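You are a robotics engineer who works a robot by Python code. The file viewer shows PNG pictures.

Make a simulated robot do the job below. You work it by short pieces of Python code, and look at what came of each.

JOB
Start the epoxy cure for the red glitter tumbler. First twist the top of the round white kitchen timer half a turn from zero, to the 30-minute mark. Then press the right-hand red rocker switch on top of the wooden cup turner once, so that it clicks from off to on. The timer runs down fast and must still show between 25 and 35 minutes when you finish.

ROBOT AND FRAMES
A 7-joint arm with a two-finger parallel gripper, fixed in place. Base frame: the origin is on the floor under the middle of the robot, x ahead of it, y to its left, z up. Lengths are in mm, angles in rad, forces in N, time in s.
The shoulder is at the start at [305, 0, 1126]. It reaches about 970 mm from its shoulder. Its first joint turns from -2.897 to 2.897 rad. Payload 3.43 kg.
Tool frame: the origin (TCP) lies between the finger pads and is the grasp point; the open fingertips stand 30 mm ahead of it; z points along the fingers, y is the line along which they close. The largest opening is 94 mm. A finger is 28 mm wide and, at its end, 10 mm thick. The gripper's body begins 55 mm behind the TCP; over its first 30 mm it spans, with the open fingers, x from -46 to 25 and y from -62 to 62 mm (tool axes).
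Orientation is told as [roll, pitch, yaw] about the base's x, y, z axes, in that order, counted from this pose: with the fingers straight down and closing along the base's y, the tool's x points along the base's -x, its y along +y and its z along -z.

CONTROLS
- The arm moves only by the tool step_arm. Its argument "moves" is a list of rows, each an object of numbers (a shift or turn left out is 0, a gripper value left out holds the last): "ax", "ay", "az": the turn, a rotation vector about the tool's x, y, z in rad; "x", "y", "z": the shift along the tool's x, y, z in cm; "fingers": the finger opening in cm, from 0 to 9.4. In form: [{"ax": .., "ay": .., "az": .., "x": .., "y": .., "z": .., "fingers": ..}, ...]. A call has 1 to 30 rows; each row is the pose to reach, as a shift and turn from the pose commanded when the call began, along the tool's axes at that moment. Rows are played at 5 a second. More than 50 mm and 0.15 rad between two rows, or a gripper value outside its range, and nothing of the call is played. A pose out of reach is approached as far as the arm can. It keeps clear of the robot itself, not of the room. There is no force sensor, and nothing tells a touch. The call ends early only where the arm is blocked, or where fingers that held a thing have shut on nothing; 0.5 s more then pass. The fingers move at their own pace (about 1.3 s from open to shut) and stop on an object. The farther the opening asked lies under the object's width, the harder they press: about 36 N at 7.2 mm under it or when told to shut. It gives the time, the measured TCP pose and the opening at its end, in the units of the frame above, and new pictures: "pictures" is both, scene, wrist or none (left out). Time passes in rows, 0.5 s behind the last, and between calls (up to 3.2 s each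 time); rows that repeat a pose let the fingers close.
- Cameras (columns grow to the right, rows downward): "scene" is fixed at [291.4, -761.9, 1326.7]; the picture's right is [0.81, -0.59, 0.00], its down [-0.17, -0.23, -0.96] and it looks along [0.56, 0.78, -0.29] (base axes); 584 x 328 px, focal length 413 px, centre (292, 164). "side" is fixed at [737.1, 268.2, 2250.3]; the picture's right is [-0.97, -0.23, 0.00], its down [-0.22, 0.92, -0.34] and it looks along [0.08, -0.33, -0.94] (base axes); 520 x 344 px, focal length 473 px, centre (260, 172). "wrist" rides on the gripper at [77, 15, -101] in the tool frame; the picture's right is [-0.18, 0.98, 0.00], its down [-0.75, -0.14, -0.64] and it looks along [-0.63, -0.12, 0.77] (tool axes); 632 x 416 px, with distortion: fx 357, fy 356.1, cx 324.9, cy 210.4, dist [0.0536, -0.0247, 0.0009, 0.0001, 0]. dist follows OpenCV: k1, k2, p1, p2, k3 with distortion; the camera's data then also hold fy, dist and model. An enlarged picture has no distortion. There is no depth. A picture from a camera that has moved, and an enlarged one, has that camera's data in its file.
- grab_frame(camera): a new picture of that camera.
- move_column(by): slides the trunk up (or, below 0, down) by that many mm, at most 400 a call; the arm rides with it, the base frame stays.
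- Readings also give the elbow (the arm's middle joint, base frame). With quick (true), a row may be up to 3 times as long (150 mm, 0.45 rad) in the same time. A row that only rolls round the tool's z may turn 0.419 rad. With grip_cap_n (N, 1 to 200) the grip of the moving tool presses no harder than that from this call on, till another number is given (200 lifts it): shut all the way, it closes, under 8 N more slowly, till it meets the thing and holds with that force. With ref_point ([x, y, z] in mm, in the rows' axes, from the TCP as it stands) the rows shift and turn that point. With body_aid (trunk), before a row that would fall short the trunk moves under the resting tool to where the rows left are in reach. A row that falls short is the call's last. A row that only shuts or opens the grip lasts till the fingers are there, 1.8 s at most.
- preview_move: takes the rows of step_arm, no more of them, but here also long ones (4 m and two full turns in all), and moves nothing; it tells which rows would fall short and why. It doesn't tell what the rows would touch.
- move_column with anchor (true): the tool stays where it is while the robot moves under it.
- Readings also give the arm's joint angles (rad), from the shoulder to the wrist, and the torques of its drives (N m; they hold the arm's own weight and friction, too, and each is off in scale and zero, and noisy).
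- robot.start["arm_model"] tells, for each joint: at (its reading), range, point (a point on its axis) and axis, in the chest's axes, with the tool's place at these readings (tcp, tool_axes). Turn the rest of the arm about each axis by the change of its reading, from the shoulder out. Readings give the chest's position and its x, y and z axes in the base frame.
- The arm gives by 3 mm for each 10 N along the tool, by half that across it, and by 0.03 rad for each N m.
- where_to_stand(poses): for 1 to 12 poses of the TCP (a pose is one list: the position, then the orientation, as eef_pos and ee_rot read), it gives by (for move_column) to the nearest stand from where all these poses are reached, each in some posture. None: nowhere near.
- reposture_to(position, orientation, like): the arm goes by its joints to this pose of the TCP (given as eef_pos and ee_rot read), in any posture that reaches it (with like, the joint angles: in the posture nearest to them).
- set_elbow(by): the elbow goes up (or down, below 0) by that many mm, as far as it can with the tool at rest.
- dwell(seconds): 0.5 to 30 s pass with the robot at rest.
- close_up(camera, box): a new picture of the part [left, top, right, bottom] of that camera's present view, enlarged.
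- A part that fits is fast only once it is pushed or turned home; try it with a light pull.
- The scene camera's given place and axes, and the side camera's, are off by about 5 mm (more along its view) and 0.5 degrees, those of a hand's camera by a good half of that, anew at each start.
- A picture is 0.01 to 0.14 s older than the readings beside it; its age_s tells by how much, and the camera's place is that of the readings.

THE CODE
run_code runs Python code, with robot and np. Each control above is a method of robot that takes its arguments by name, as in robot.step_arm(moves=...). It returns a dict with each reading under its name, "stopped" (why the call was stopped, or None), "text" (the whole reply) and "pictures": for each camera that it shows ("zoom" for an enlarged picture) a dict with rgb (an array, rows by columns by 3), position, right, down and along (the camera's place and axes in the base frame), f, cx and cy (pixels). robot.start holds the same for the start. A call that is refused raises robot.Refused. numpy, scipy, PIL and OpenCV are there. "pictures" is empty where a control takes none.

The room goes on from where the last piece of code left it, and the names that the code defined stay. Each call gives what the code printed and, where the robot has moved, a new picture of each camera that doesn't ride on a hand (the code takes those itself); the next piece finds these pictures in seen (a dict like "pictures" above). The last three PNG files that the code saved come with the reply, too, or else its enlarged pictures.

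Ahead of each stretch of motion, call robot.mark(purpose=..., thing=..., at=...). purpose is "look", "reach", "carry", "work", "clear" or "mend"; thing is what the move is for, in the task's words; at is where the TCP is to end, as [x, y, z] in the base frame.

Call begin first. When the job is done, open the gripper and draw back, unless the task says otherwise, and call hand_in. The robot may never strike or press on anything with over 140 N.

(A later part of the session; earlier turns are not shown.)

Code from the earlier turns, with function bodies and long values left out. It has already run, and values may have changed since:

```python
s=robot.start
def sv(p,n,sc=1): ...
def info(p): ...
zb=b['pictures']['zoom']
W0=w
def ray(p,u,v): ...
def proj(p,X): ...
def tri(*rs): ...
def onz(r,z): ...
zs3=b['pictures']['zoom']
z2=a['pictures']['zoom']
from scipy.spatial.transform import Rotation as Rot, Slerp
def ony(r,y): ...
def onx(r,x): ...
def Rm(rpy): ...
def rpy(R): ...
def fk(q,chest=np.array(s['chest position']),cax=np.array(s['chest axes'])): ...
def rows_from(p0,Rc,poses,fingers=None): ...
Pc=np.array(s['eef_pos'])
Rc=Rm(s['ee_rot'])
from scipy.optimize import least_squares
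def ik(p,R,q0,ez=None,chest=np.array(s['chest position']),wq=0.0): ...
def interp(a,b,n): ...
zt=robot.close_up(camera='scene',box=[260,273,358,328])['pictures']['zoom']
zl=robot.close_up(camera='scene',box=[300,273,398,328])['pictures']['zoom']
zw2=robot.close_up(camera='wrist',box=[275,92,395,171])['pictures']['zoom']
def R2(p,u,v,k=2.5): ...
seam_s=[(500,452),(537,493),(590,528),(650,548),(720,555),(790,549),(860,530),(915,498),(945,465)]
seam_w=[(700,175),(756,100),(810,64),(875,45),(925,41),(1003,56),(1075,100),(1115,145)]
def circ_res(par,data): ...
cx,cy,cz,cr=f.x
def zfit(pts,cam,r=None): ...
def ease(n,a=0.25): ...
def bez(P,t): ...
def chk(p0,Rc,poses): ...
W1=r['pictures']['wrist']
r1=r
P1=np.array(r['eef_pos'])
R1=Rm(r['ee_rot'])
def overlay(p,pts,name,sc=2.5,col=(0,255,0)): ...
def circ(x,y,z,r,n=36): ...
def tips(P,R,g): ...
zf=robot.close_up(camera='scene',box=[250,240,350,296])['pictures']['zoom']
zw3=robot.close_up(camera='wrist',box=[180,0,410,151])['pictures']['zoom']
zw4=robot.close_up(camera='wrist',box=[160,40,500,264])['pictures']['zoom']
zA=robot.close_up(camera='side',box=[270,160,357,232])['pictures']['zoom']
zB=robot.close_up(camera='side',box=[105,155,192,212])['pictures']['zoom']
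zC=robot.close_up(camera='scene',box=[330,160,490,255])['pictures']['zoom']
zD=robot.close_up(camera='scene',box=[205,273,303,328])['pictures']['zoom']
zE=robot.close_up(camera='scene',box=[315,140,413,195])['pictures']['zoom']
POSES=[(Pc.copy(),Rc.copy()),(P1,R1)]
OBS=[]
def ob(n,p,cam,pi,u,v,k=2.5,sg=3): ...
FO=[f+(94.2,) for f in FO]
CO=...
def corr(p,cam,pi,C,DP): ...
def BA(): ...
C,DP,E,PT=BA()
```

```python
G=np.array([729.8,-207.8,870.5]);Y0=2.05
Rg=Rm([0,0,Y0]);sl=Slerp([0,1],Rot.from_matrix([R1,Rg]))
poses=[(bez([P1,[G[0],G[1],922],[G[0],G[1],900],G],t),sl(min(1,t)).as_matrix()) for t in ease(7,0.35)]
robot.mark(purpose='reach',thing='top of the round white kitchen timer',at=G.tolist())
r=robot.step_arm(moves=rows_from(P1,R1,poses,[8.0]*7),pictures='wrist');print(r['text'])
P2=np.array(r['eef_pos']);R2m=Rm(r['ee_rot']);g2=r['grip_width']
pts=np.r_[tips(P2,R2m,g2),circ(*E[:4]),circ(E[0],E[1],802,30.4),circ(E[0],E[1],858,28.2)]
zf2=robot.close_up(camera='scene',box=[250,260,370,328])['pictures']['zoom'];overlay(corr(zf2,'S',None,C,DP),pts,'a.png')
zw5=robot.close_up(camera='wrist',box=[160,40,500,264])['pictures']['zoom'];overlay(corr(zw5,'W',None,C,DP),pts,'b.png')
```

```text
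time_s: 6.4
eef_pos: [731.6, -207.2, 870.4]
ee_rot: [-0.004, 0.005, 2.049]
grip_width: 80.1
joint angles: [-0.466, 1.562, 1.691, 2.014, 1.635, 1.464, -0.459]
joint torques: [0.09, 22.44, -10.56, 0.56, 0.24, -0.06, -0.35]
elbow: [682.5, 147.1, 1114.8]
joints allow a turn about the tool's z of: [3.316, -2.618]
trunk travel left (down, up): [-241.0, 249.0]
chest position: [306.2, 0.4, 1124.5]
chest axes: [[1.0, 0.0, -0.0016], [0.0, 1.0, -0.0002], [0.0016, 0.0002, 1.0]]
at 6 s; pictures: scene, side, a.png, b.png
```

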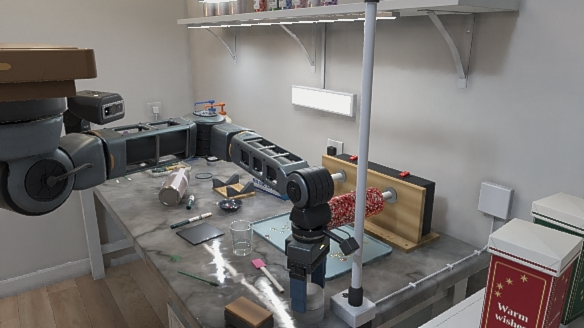

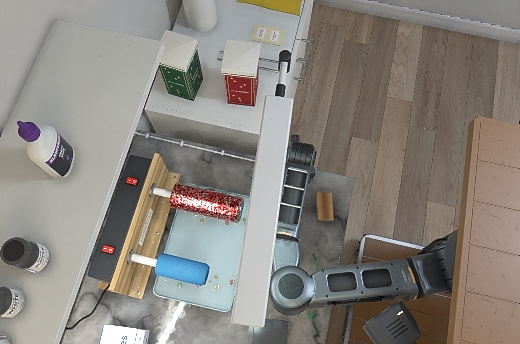

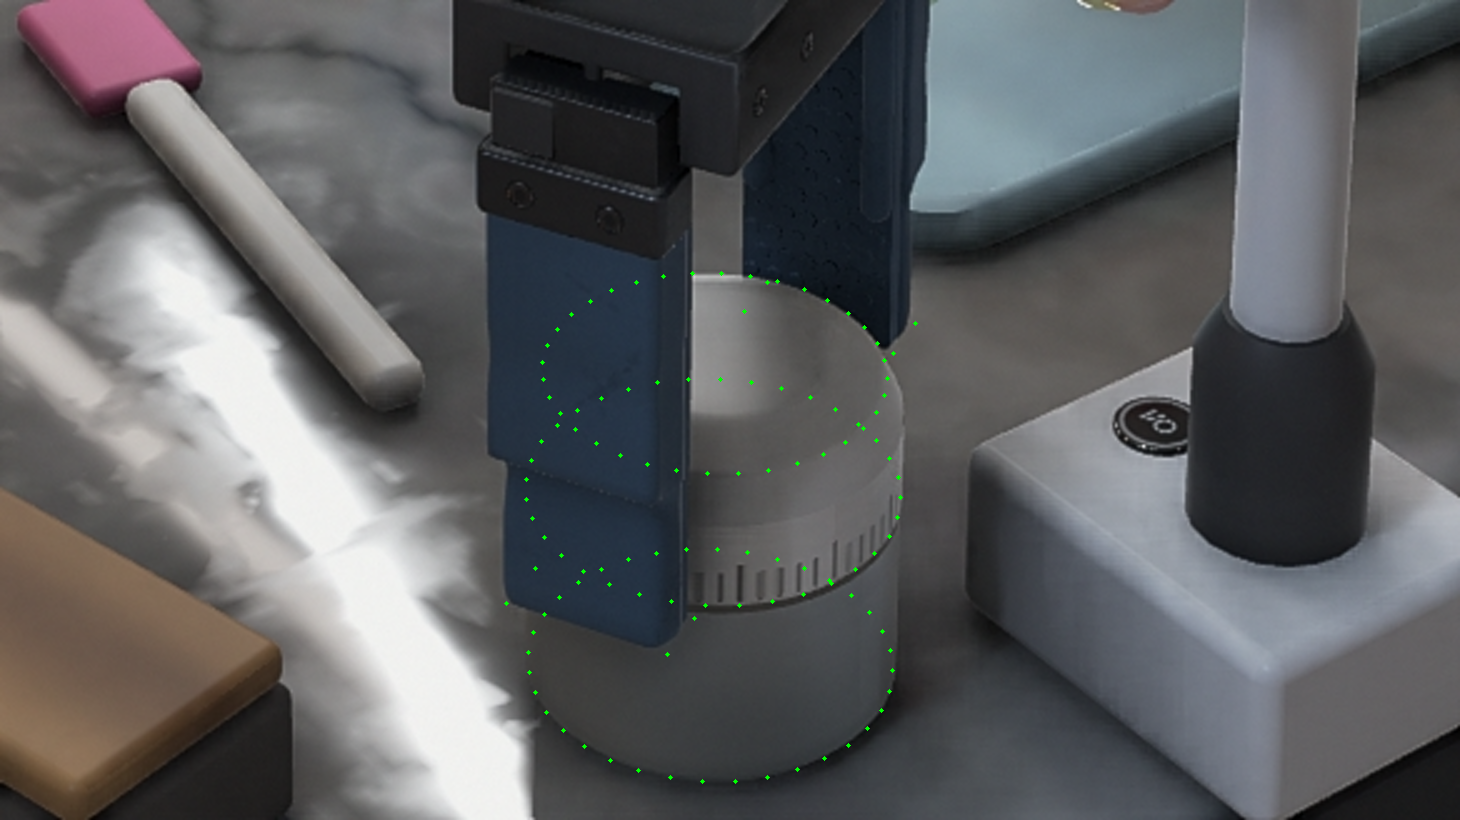

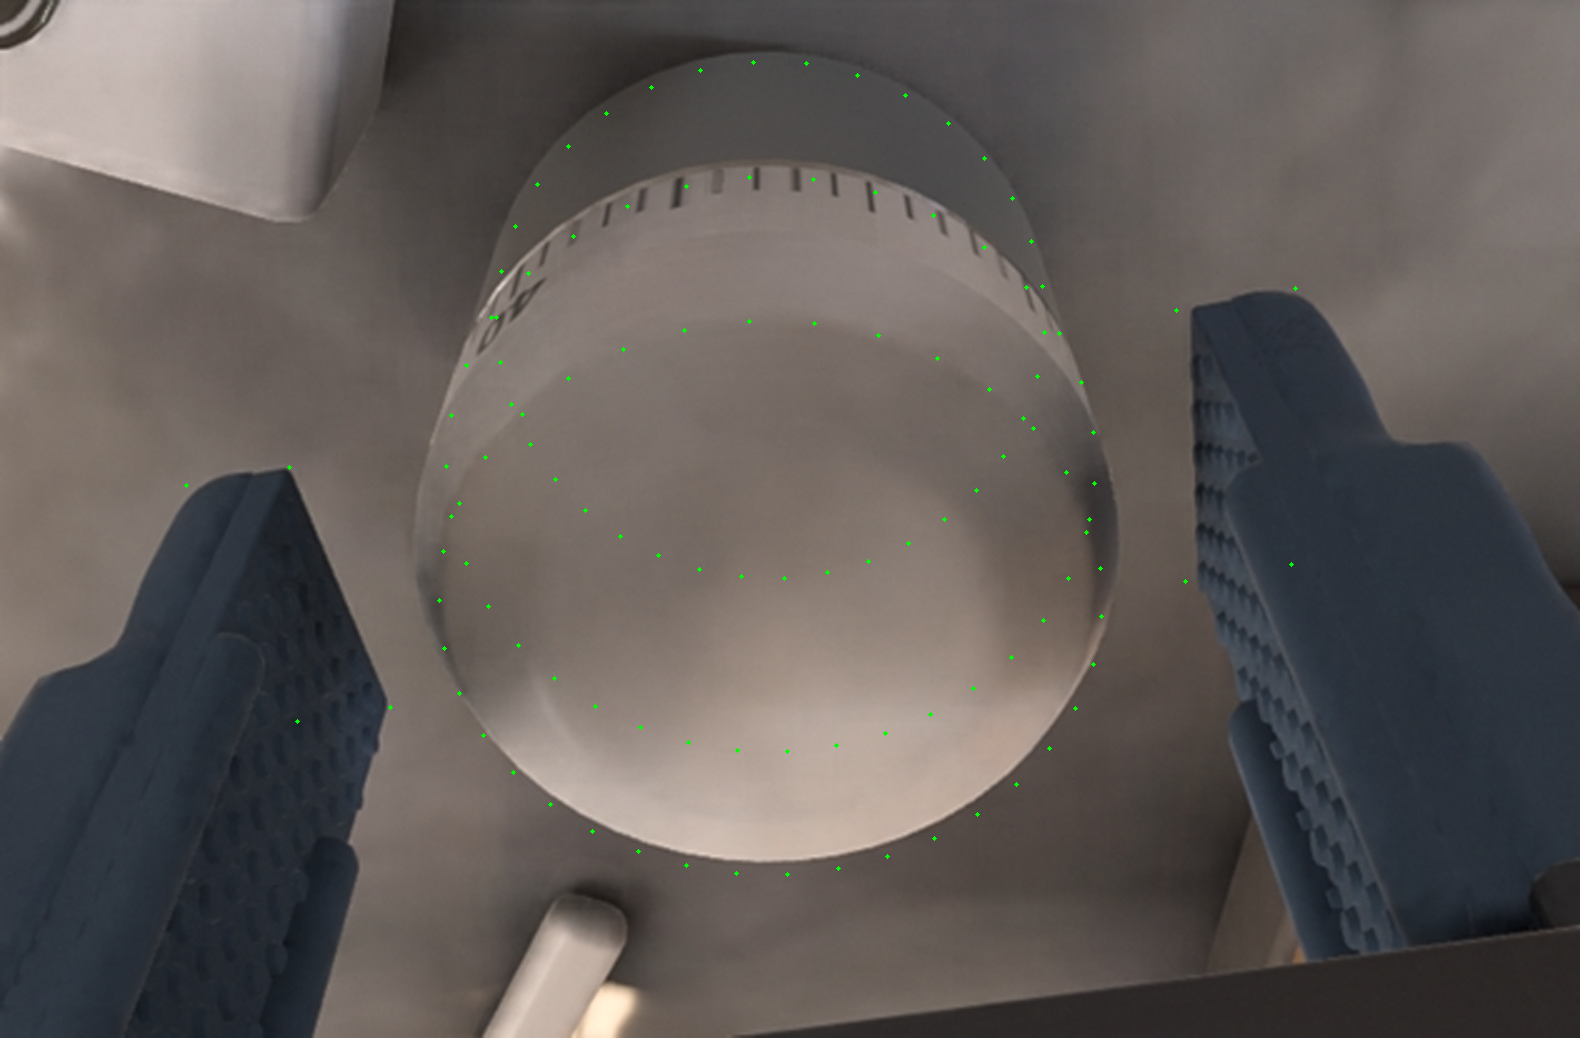

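```python
POSES.append((P2,R2m))
ob('t30',zw5,'W',2,869,181);ob('t35',zw5,'W',2,679,178);ob('t35',zw3,'W',1,661,156)
ob('c2',zw5,'W',2,292,200,sg=14)
FO+=[f+(g2,) for f in [((-1,-1),zw5,'W',2,387,703,5),((1,-1),zw5,'W',2,290,467,5),((1,1),zw5,'W',2,1191,307,5),((-1,1),zw5,'W',2,1199,580,7),((1,-1),zf2,'S',2,888,348,4),((1,1),zf2,'S',2,686,616,5)]]
CO+=[(zw5,'W',2,u/2.5,v/2.5) for u,v in [(495,290),(546,241),(609,202),(679,176),(756,165),(835,171),(907,193),(972,226),(1027,274)]]
import inspect
def BA(sp=1.0,sr=0.003,quiet=False):
    names=sorted({o[0] for o in OBS});nP=len(POSES)
    X0=np.array([tri(*[ray(o[1],o[4],o[5]) for o in OBS if o[0]==n])[0] for n in names])
    def unp(x): return x[:18].reshape(3,6),x[18:18+6*nP].reshape(nP,6),x[18+6*nP:25+6*nP],x[25+6*nP:].reshape(-1,3)
    def f(x):
        C,DP,E,X=unp(x);res=[]
        for n,p,cam,pi,u,v,sg in OBS: res+=list((proj(corr(p,cam,pi,C,DP),X[names.index(n)])[0]-[u,v])/sg)
        for (sx,sy),p,cam,pi,u,v,sg,g in FO:
            P,R=POSES[pi];Q=P+DP[pi][:3]+Rot.from_rotvec(DP[pi][3:]).as_matrix()@R@np.array([sx*E[4],sy*(g/2+E[5]),30+E[6]])
            res+=list((proj(corr(p,cam,pi,C,DP),Q)[0]*2.5-[u,v])/sg)
        res+=list(np.array(circ_res(E[:4],[ray(corr(p,cam,pi,C,DP),u,v) for p,cam,pi,u,v in CO]))/0.5)
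        res+=list((X[names.index('ttop')][:2]-E[:2])/0.3)
        for a,b in [('I','IL'),('O','OL'),('bz1','bz2'),('bz1','bz3'),('b1','b2'),('b1','b3'),('b1','b4')]: res.append((X[names.index(a)][2]-X[names.index(b)][2])/0.3)
        res+=[(E[4]-13.5)/0.7,E[5]/0.7,E[6]/0.5]
        for i,kk in enumerate([1,1,0.55]): res+=list(C[i]/(kk*np.array([3,3,6,.006,.006,.006])))
        res+=list((DP/np.array([sp]*3+[sr]*3)).ravel())
        return np.array(res)
    x0=np.r_[np.zeros(18+6*nP),cx,cy,cz,cr,13.5,0,0,X0.ravel()]
    g=least_squares(f,x0,x_scale='jac',loss='soft_l1',f_scale=2)
    sd=np.sqrt(np.diag(np.linalg.inv(g.jac.T@g.jac)))
    C,DP,E,X=unp(g.x);sC,sDP,sE,sX=unp(sd)
    print('rms',np.sqrt(np.mean(g.fun**2)),'max',np.abs(g.fun).max(),np.abs(g.fun).argmax());print(C.round(4));print(DP.round(4));print(E.round(2),sE.round(2))
    for n,a,b in zip(names,X,sX):
        if n in('I','O','bz1','bz3','ttop','post'): print(n,a.round(1),b.round(1))
    return C,DP,E,dict(zip(names,X))
C,DP,E,PT=BA()
for i in range(3):
    Pt=POSES[i][0]+DP[i][:3];Rt=Rot.from_rotvec(DP[i][3:]).as_matrix()@POSES[i][1];print('true',Pt.round(1),rpy(Rt).round(4))
print('timer in tool',(Rt.T@(E[:3]-Pt)).round(2))
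for rr in (s,r1,r):
    t,Rk,_=fk(rr['joint angles'],np.array(rr['chest position']),np.array(rr['chest axes']));print('fk',t.round(1),rpy(Rk).round(4))
```

```text
rms 0.4213319097831143 max 1.7223469937728453 119
[[ 1.0437 -4.5586 -5.399  -0.0032 -0.0039 -0.0033]
 [ 1.5815  0.2541  0.061  -0.0033  0.0059 -0.0005]
 [ 0.9864  0.5697 -3.5667 -0.0002 -0.0007  0.0023]]
[[-0.2137  0.1051 -0.7566  0.0004  0.0006 -0.0014]
 [ 0.4727 -0.428   0.0563  0.0004  0.0001 -0.0008]
 [-0.1599  0.4166  0.2385  0.0002 -0.0001  0.    ]]
[ 730.35 -207.91  835.15   30.99   13.74    0.48    0.19] [0.72 0.78 1.05 0.25 0.19 0.31 0.5 ]
I [1186.5  -59.   979.5] [1.8 1.7 1.6]
O [1172.2  -59.1  977. ] [1.8 1.7 1.6]
bz1 [1162.3  -47.8  969.2] [1.8 1.7 1.6]
bz3 [1198.3  -71.   969.2] [1.9 1.7 1.6]
post [ 806.1 -262.8  870.1] [1.6 1.3 1.9]
ttop [ 730.4 -208.1  862.1] [0.8 0.8 1.2]
true [ 542.9 -207.2 1308.8] [ 0.0004  0.0026 -0.0014]
true [ 714.5 -206.1  936.3] [0.0049 0.0016 1.9982]
true [ 731.4 -206.8  870.6] [-0.0042  0.0049  2.049 ]
timer in tool [ 0.32  1.63 35.48]
fk [ 540.2 -206.9 1310.4] [-0.0009  0.001  -0.0016]
fk [ 712.6 -205.9  938.4] [0.0023 0.003  2.0008]
fk [ 728.3 -208.   873. ] [-0.0028  0.0039  2.0485]
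at 6 s; pictures: none, as the robot has not moved
```

```python
TW=3.30
G2=np.array([730.35,-207.9,869.0])
Rend=Rm([0,0,Y0-TW])
Rp=Rm([0,-np.radians(45),0]);EDGE=np.array([13.7,0,30.2])
def tcp_for(c): return np.array(c,float)-Rp@EDGE
HOV=tcp_for([1187,-59,996])
def way(P,R,n=23):
    sl=Slerp([0,1],Rot.from_matrix([R,Rp]))
    cp=[P,P+[0,0,130],[715,-150,1080],[860,-62,1085],[1130,-59,1075],HOV]
    tt=np.linspace(0,1,600);B=np.array([bez(cp,t) for t in tt]);L=np.r_[0,np.cumsum(np.linalg.norm(np.diff(B,axis=0),axis=1))]
    out=[]
    for e in ease(n,0.25):
        l=e*L[-1];p=bez(cp,np.interp(l,L,tt));u=np.clip((l-45)/(L[-1]-45-25),0,1);u=0.7*u+0.3*(3*u*u-2*u**3)
        out.append((p,sl(u).as_matrix()))
    return out
wp=way(G2,Rend);print(chk(G2,Rend,wp),HOV)
q=np.array(r['joint angles']);q[6]+=TW
hand=np.array([[x,y,z] for x in(-46,25) for y in(-62,62) for z in(-55,-110)]+[[x,y,30] for x in(-14,14) for y in(-52,52)]+[[x,y,z] for x in(65,108) for y in(-2,36) for z in(-90,-135)])
for p,R in wp:
    q,e=ik(p,R,q,wq=0.5);Hh=p+hand@R.T
    dpost=np.hypot(Hh[:,0]-806,Hh[:,1]+263).min()-10
    dt=np.sqrt(np.maximum(0,np.maximum(862-Hh[:,0],Hh[:,0]-1090))**2+np.maximum(0,Hh[:,2]-965)**2).min()
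    print(p.round(),q.round(2),round(e,1),fk(q)[2][3].round(),round(dpost),round(dt),round(np.hypot(*(fk(q)[2][5][:2]-[806,-263]))))
test=[(G2,Rm([0,0,Y0-TW*t])) for t in(.25,.5,.75,1)]+wp+[(tcp_for([1190,-59,970]),Rp)]
print(robot.preview_move(moves=rows_from(P2,R2m,test))['text'])
```

```text
(np.float64(35.836255596240846), 0.10872789936268132) [1175.33273811  -59.         1027.04198769]
[ 730. -208.  872.] [-0.46  1.56  1.69  2.01  1.63  1.47  2.85] 0.0 [ 683.  146. 1117.] 21 58 94
[ 730. -208.  882.] [-0.46  1.57  1.68  2.01  1.61  1.47  2.85] 0.0 [ 683.  147. 1122.] 21 58 94
[ 730. -207.  897.] [-0.47  1.59  1.65  2.01  1.58  1.49  2.85] 0.0 [ 682.  148. 1132.] 22 58 94
[ 730. -204.  919.] [-0.48  1.62  1.61  2.02  1.55  1.51  2.84] 0.0 [ 680.  152. 1144.] 26 59 97
[ 731. -198.  946.] [-0.51  1.65  1.56  2.05  1.52  1.52  2.8 ] 0.0 [ 675.  162. 1160.] 36 70 106
[ 737. -187.  978.] [-0.55  1.69  1.5   2.07  1.5   1.52  2.75] 0.0 [ 666.  176. 1177.] 53 70 119
[ 749. -172. 1008.] [-0.6   1.72  1.45  2.07  1.49  1.53  2.72] 0.0 [ 655.  194. 1192.] 76 60 132
[ 770. -154. 1030.] [-0.65  1.74  1.41  2.04  1.49  1.52  2.71] 0.0 [ 644.  210. 1201.] 72 56 145
[ 797. -137. 1046.] [-0.69  1.75  1.39  2.    1.52  1.5   2.7 ] 0.0 [ 635.  222. 1204.] 60 61 157
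[ 828. -122. 1057.] [-0.71  1.75  1.38  1.95  1.56  1.48  2.69] 0.0 [ 630.  229. 1205.] 62 65 169
[ 861. -109. 1063.] [-0.72  1.75  1.38  1.89  1.62  1.45  2.67] 0.0 [ 628.  232. 1203.] 79 68 180
[ 895.  -98. 1067.] [-0.71  1.74  1.39  1.82  1.67  1.41  2.63] 0.0 [ 630.  231. 1199.] 102 62 191
[ 929.  -89. 1069.] [-0.7   1.73  1.4   1.74  1.74  1.37  2.6 ] 0.0 [ 634.  227. 1194.] 127 64 202
[ 964.  -81. 1069.] [-0.68  1.71  1.42  1.66  1.8   1.33  2.56] 0.0 [ 640.  220. 1189.] 149 65 213
[1000.  -74. 1067.] [-0.64  1.7   1.43  1.57  1.86  1.28  2.52] 0.0 [ 648.  209. 1182.] 166 65 224
[1035.  -69. 1065.] [-0.6   1.68  1.44  1.46  1.92  1.24  2.48] 0.0 [ 657.  194. 1175.] 187 63 236
[1070.  -65. 1060.] [-0.55  1.67  1.46  1.35  1.98  1.19  2.45] 0.0 [ 667.  176. 1168.] 212 60 249
[1104.  -62. 1055.] [-0.49  1.65  1.47  1.22  2.02  1.13  2.43] 0.0 [ 678.  154. 1161.] 237 59 263
[1131.  -60. 1048.] [-0.43  1.63  1.47  1.09  2.05  1.09  2.42] 0.0 [ 687.  132. 1155.] 248 71 276
[1152.  -59. 1041.] [-0.38  1.62  1.48  0.98  2.07  1.05  2.43] 0.0 [ 693.  112. 1149.] 257 64 286
[1166.  -59. 1035.] [-0.33  1.61  1.47  0.89  2.06  1.02  2.47] 0.0 [ 698.   95. 1145.] 266 57 296
[1173.  -59. 1029.] [-0.31  1.6   1.47  0.83  2.05  1.    2.51] 0.0 [ 701.   85. 1142.] 271 51 302
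[1175.  -59. 1027.] [-0.3   1.6   1.47  0.81  2.05  0.99  2.52] 0.0 [ 701.   82. 1141.] 273 49 303
would fall short: row 4, 5, 6, 7, 8, 9, 10, 11 (row 4: joint 6, 7 at its end (1 is at the shoulder); short by 2.0 mm and 0.297 rad; another posture of the arm reaches the last pose; with body_aid the robot looks for a place from which the rows are in reach)
at 6 s; pictures: scene, side
```

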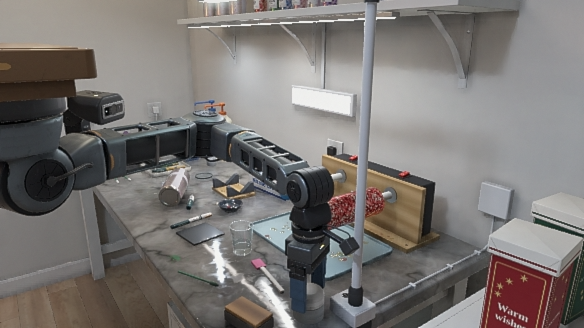

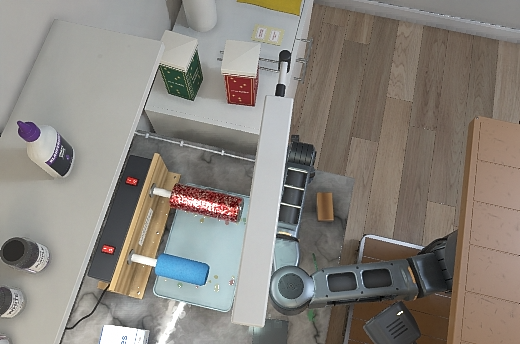

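```python
for tw in (2.9,3.0,3.1,3.14,3.2,3.25,3.3,3.4):
    print(tw,robot.preview_move(moves=[dict(az=float(tw*t)) for t in ease(16)])['text'])
print('coarse',robot.preview_move(moves=[dict(az=float(3.3*t)) for t in (.25,.5,.75,1)])['text'])
print(rows_from(P2,R2m,test)[:5])
```

```text
2.9 every row is in reach
3.0 every row is in reach
3.1 every row is in reach
3.14 every row is in reach
3.2 every row is in reach
3.25 every row is in reach
3.3 every row is in reach
3.4 every row is in reach
coarse every row is in reach
[{'x': 0.003924417613096006, 'y': 0.14374977006961465, 'z': 0.13944749030129772, 'ax': -0.005831064374741881, 'ay': -0.0030658382719949816, 'az': 0.824007119372857}, {'x': 0.003924417613096006, 'y': 0.14374977006961465, 'z': 0.13944749030129772, 'ax': -0.00717216397448974, 'ay': -0.0005140872892906275, 'az': 1.649003800740419}, {'x': 0.003924417613096006, 'y': 0.14374977006961465, 'z': 0.13944749030129772, 'ax': -0.007900827924607537, 'ay': 0.002803210876867741, 'az': 2.473999350476941}, {'x': 0.003924417613096006, 'y': 0.14374977006961465, 'z': 0.13944749030129772, 'ax': 0.006989718381948501, 'ay': -0.006556709604509022, 'az': -2.984160726598187}, {'x': 0.0041273588653104425, 'y': 0.1421638961417755, 'z': -0.17579580178200832, 'ax': 0.0069897183819485, 'ay': -0.0065567096045090235, 'az': -2.984160726598187}]
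at 6 s; pictures: scene, side
```

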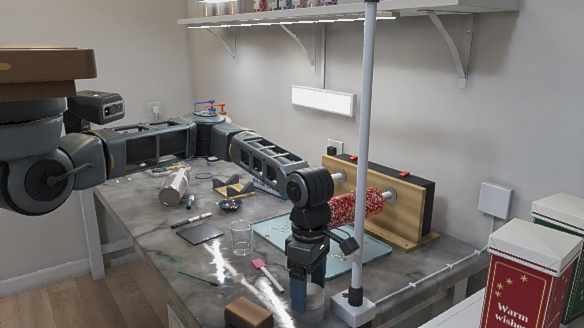

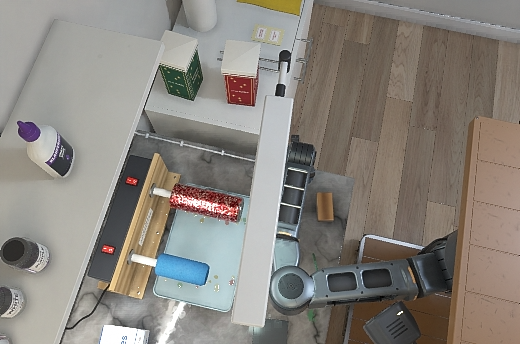

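```python
tr=rows_from(P2,R2m,test)
for x in tr:
    if x['az']<-2:
        v=np.array([x['ax'],x['ay'],x['az']]);n=np.linalg.norm(v);v=v/n*(n-2*np.pi);x['ax'],x['ay'],x['az']=map(float,v)
pv=robot.preview_move(moves=tr)['text'];print(pv)
if pv.startswith('every'):
    robot.mark(purpose='reach',thing='top of the round white kitchen timer',at=[730.4,-207.9,870])
    row=rows_from(np.array([731.4,-206.8,870.6]),Rm([-0.0042,0.003,2.049]),[([730.35,-207.9,870.2],Rm([0,0,2.049]))],[5.4])[0]
    r=robot.step_arm(moves=[row]*3,pictures='wrist');print(r['text'])
    W3=r['pictures']['wrist'];sv(W3,'a.png',2)
    zf3=robot.close_up(camera='scene',box=[250,260,370,328])['pictures']['zoom'];sv(zf3,'b.png',2.5)
```

```text
every row is in reach
time_s: 7.1
eef_pos: [728.9, -208.7, 870.1]
ee_rot: [0.004, -0.006, 2.049]
grip_width: 60.5
joint angles: [-0.463, 1.562, 1.691, 2.009, 1.628, 1.47, -0.459]
joint torques: [0.34, 21.73, -10.99, 0.38, 0.1, -0.09, -0.23]
elbow: [685.6, 145.7, 1113.5]
joints allow a turn about the tool's z of: [3.316, -2.618]
trunk travel left (down, up): [-241.0, 249.0]
chest position: [306.2, 0.4, 1124.4]
chest axes: [[1.0, 0.0, -0.0016], [0.0, 1.0, -0.0002], [0.0016, 0.0002, 1.0]]
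at 7 s; pictures: scene, side, a.png, b.png
```

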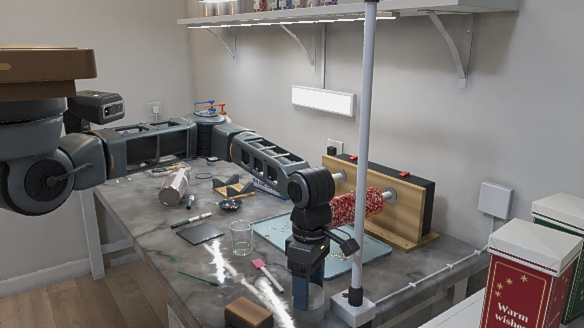

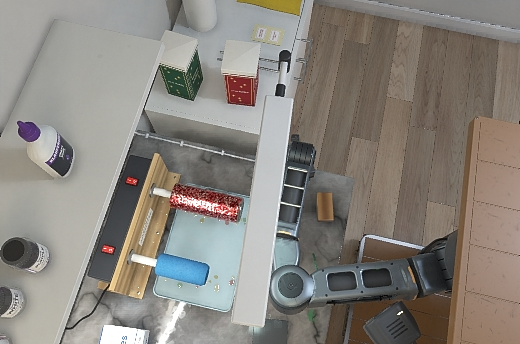

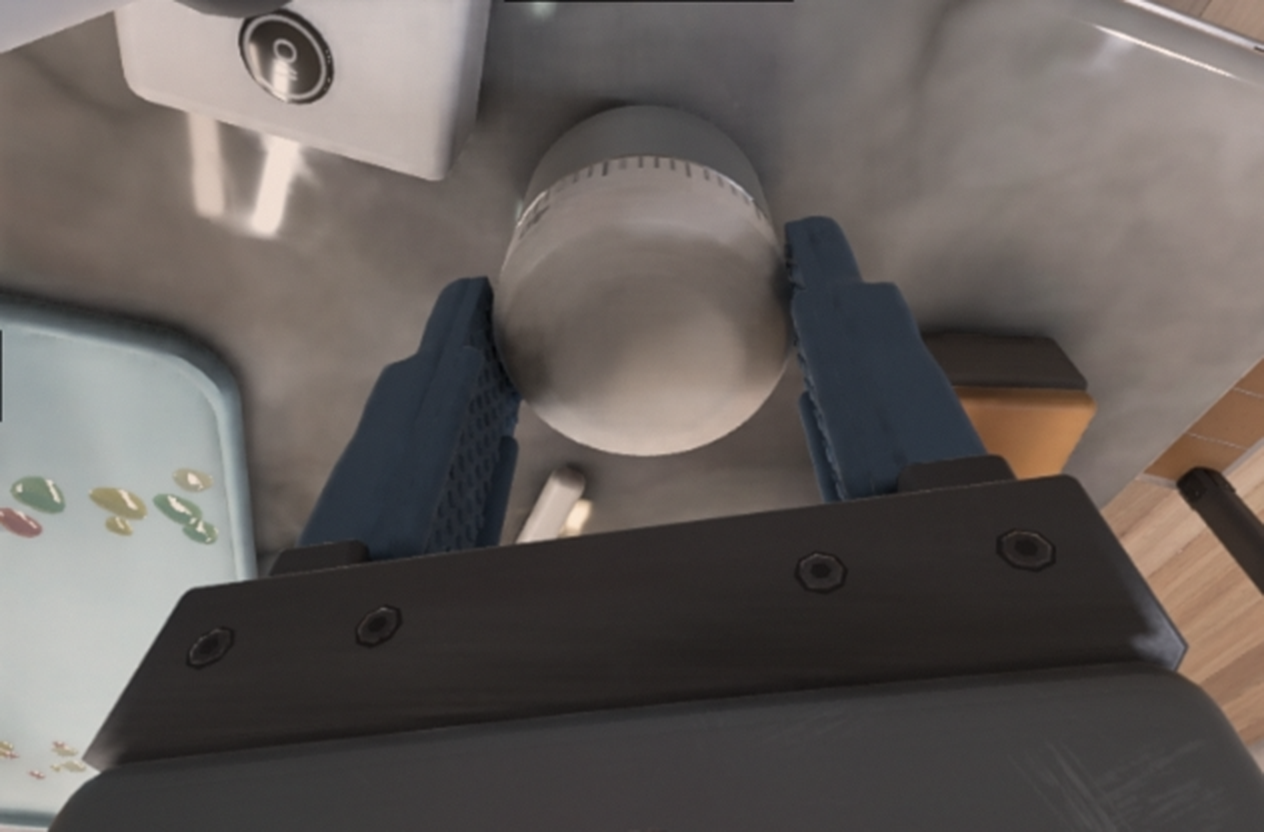

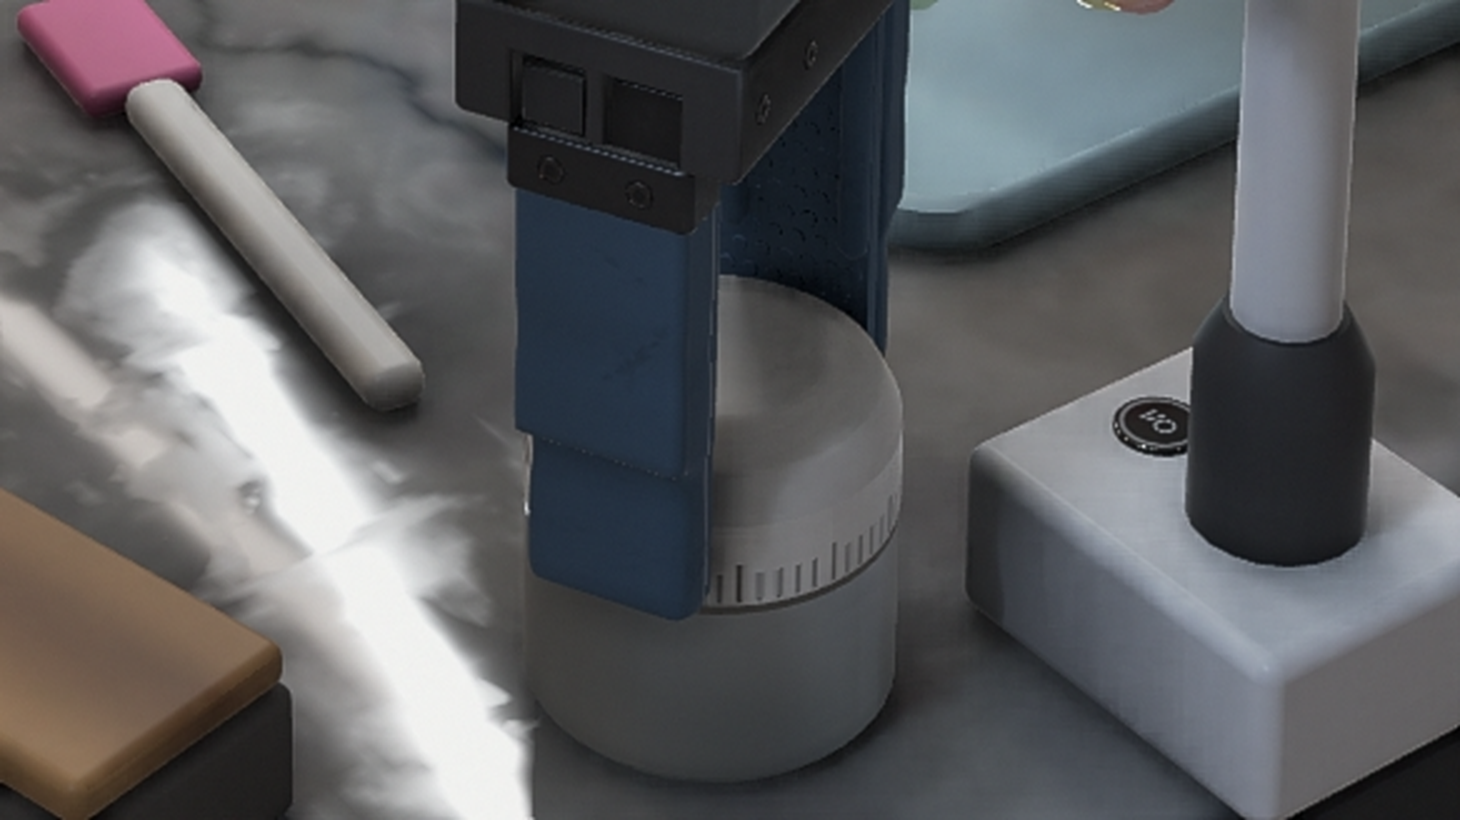

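```python
robot.mark(purpose='work',thing='top of the round white kitchen timer, half a turn to the 30-minute mark',at=[730,-208,869])
rows=[dict(az=float(3.28*t),z=0.1,y=-0.04) for t in ease(16,0.25)]
r=robot.step_arm(moves=rows,pictures='wrist');print(r['text'])
W4=r['pictures']['wrist'];sv(W4,'a.png',2)
a=robot.close_up(camera='wrist',box=[230,40,420,165]);zw6=a['pictures']['zoom'];sv(zw6,'b.png',2);print(a['text'])
zf4=robot.close_up(camera='scene',box=[260,273,358,328])['pictures']['zoom'];sv(zf4,'c.png',2.5)
```

```text
time_s: 10.7
eef_pos: [729.5, -208.1, 870.1]
ee_rot: [0.001, -0.004, -1.231]
grip_width: 60.4
joint angles: [-0.457, 1.621, 1.738, 2.014, 1.602, 1.396, 2.817]
joint torques: [1.07, 20.87, -9.44, 0.34, 0.04, -0.02, -0.33]
elbow: [682.4, 141.3, 1141.3]
joints allow a turn about the tool's z of: [0.175, -5.76]
trunk travel left (down, up): [-241.0, 249.0]
chest position: [306.1, 0.5, 1124.7]
chest axes: [[1.0, 0.0, -0.0015], [0.0, 1.0, -0.0003], [0.0015, 0.0003, 1.0]]
3.34 times; it has an f, cx and cy of its own
at 11 s; pictures: scene, side, a.png, b.png, c.png
```

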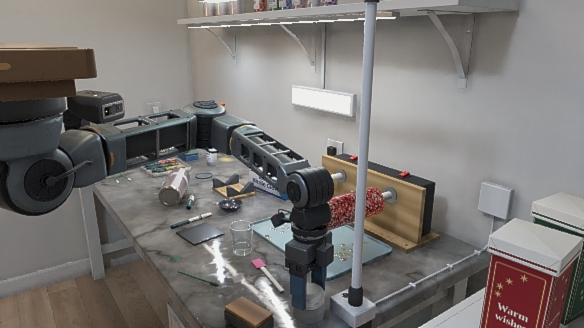

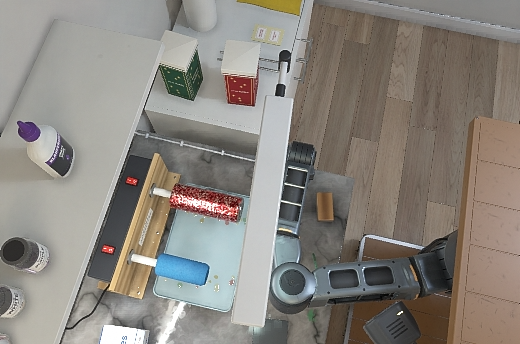

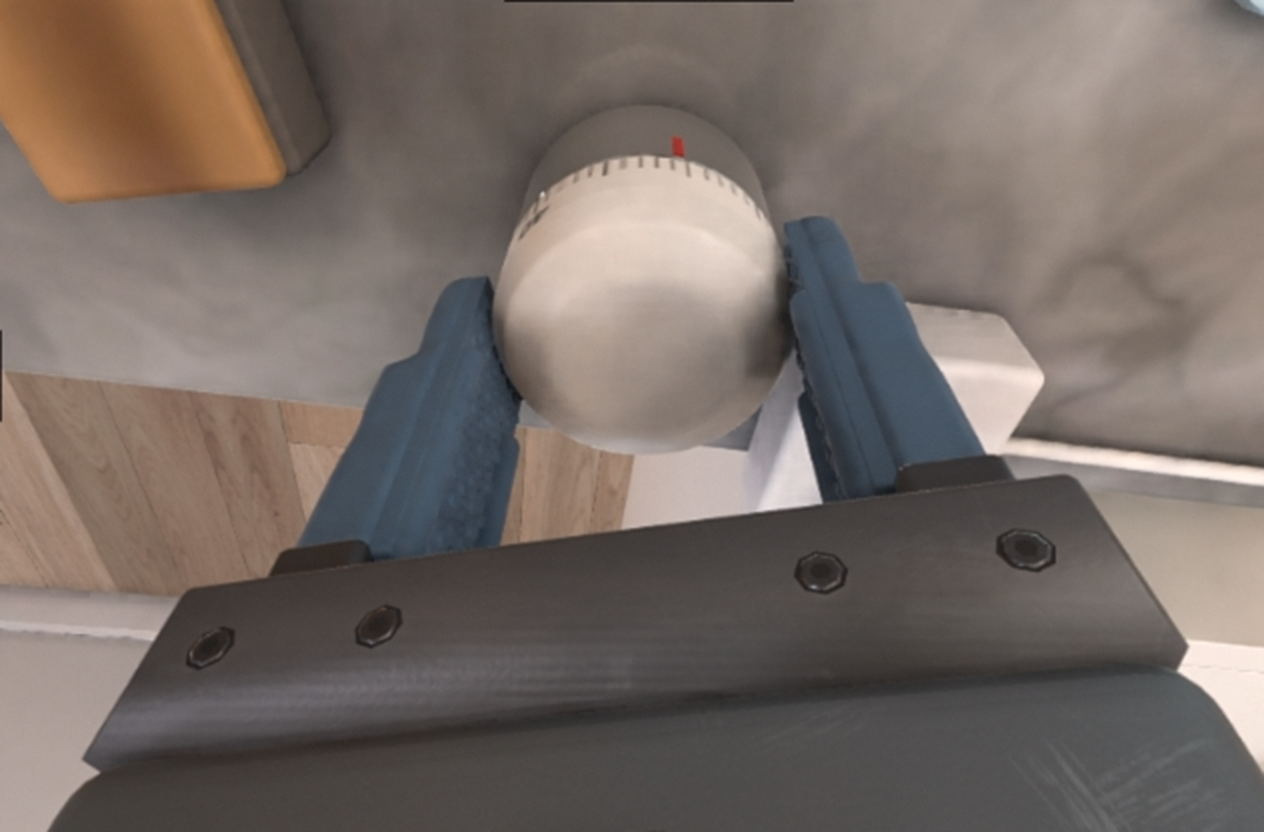

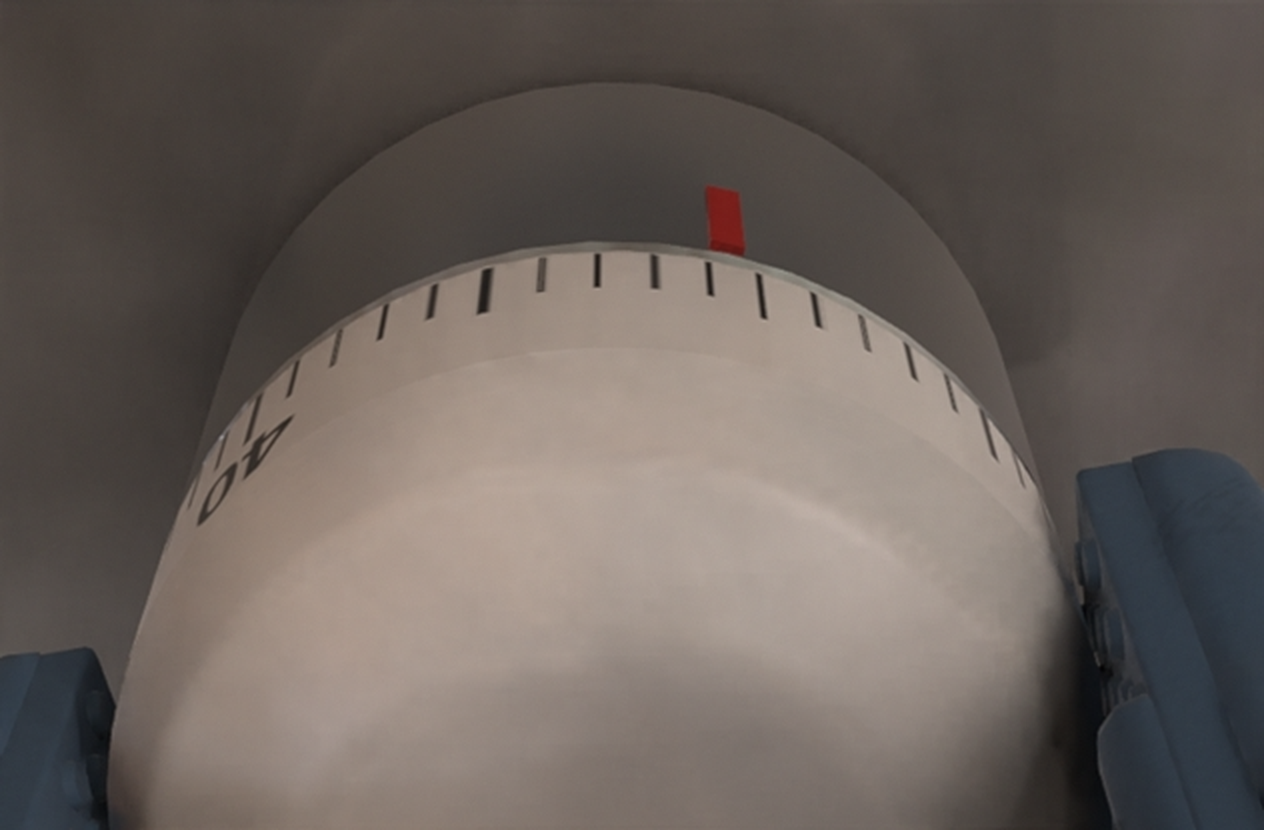

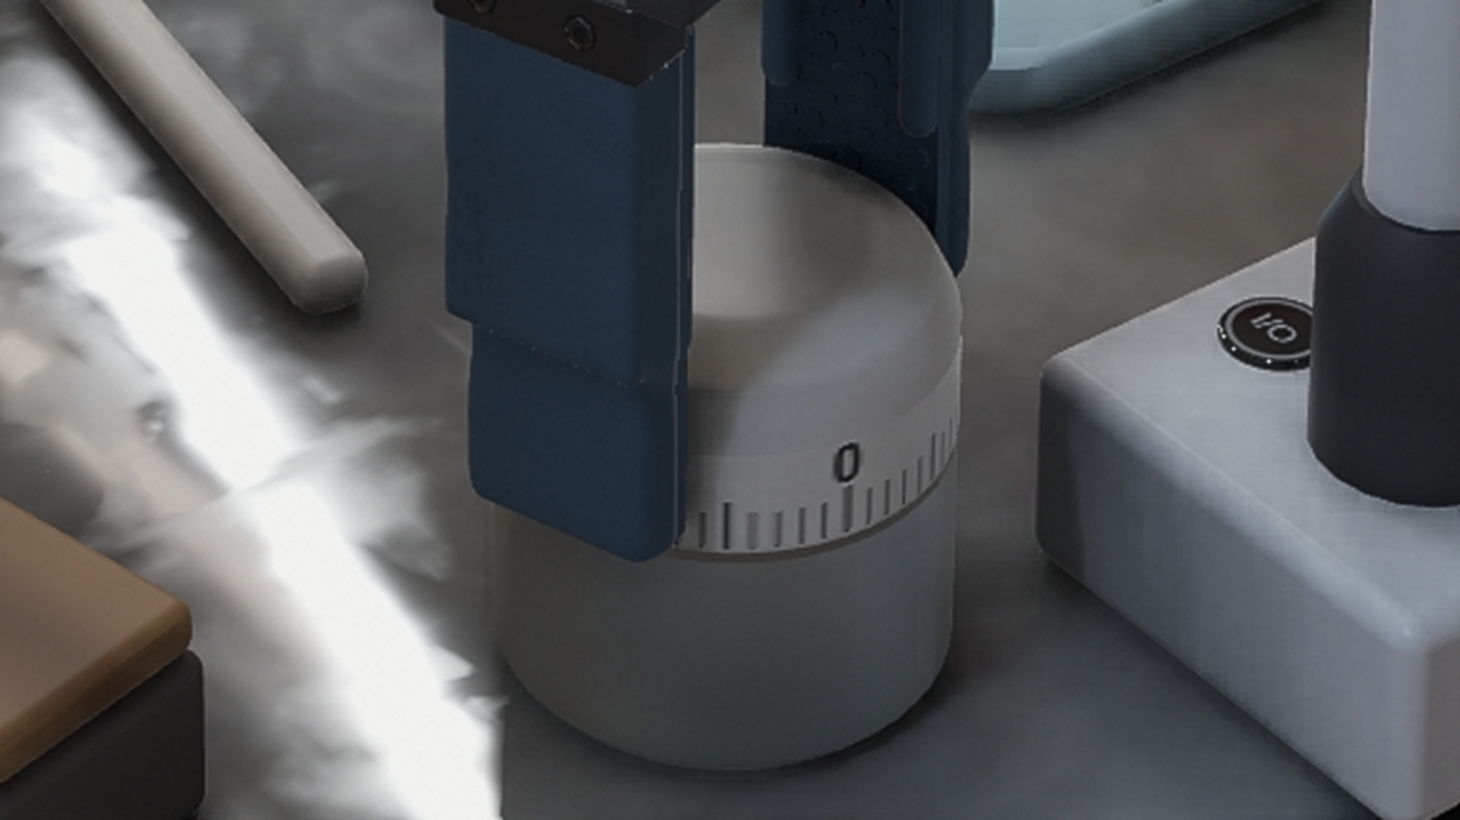

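```python
P4=np.array([729.9,-208.0,869.5]);R4=Rm([0.0005,-0.002,-1.231])
wp=way(P4,R4,23)
fing=[8.0]*6+list(np.linspace(7,0,8))+[0]*9
rows=[dict(fingers=8.0)]+rows_from(P4,R4,wp,fing)
robot.mark(purpose='reach',thing='right-hand red rocker switch (after letting go of the timer)',at=HOV.round(1).tolist())
r=robot.step_arm(moves=rows,pictures='wrist');print(r['text'])
P5=np.array(r['eef_pos']);R5=Rm(r['ee_rot']);g5=r['grip_width'];W5=r['pictures']['wrist']
zf5=robot.close_up(camera='scene',box=[260,273,358,328])['pictures']['zoom'];sv(zf5,'a.png',2.5)
pts=np.r_[tips(P5,R5,g5),[PT[n] for n in('I','O','bz1','bz2','bz3')]]
zs5=robot.close_up(camera='scene',box=[355,140,453,195])['pictures']['zoom'];overlay(corr(zs5,'S',None,C,DP),pts,'b.png')
zw7=robot.close_up(camera='wrist',box=[220,50,430,188])['pictures']['zoom'];overlay(corr(zw7,'W',None,C,DP),pts,'c.png')
print(P5+R5@EDGE)
```

```text
time_s: 16.9
eef_pos: [1174.9, -59.6, 1025.7]
ee_rot: [0.013, -0.784, -0.005]
grip_width: 0.0
joint angles: [-0.276, 1.501, 1.208, 0.824, 2.276, 1.101, 2.583]
joint torques: [0.08, 32.7, -7.33, 3.44, 0.7, -0.74, -0.37]
elbow: [703.1, 73.4, 1107.1]
joints allow a turn about the tool's z of: [0.524, -5.76]
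trunk travel left (down, up): [-241.0, 249.0]
chest position: [306.1, 0.6, 1122.2]
chest axes: [[1.0, 0.0, -0.0018], [0.0, 1.0, -0.0003], [0.0018, 0.0003, 1.0]]
[1186.52386447  -59.26552596  994.64353688]
at 17 s; pictures: scene, side, a.png, b.png, c.png
```

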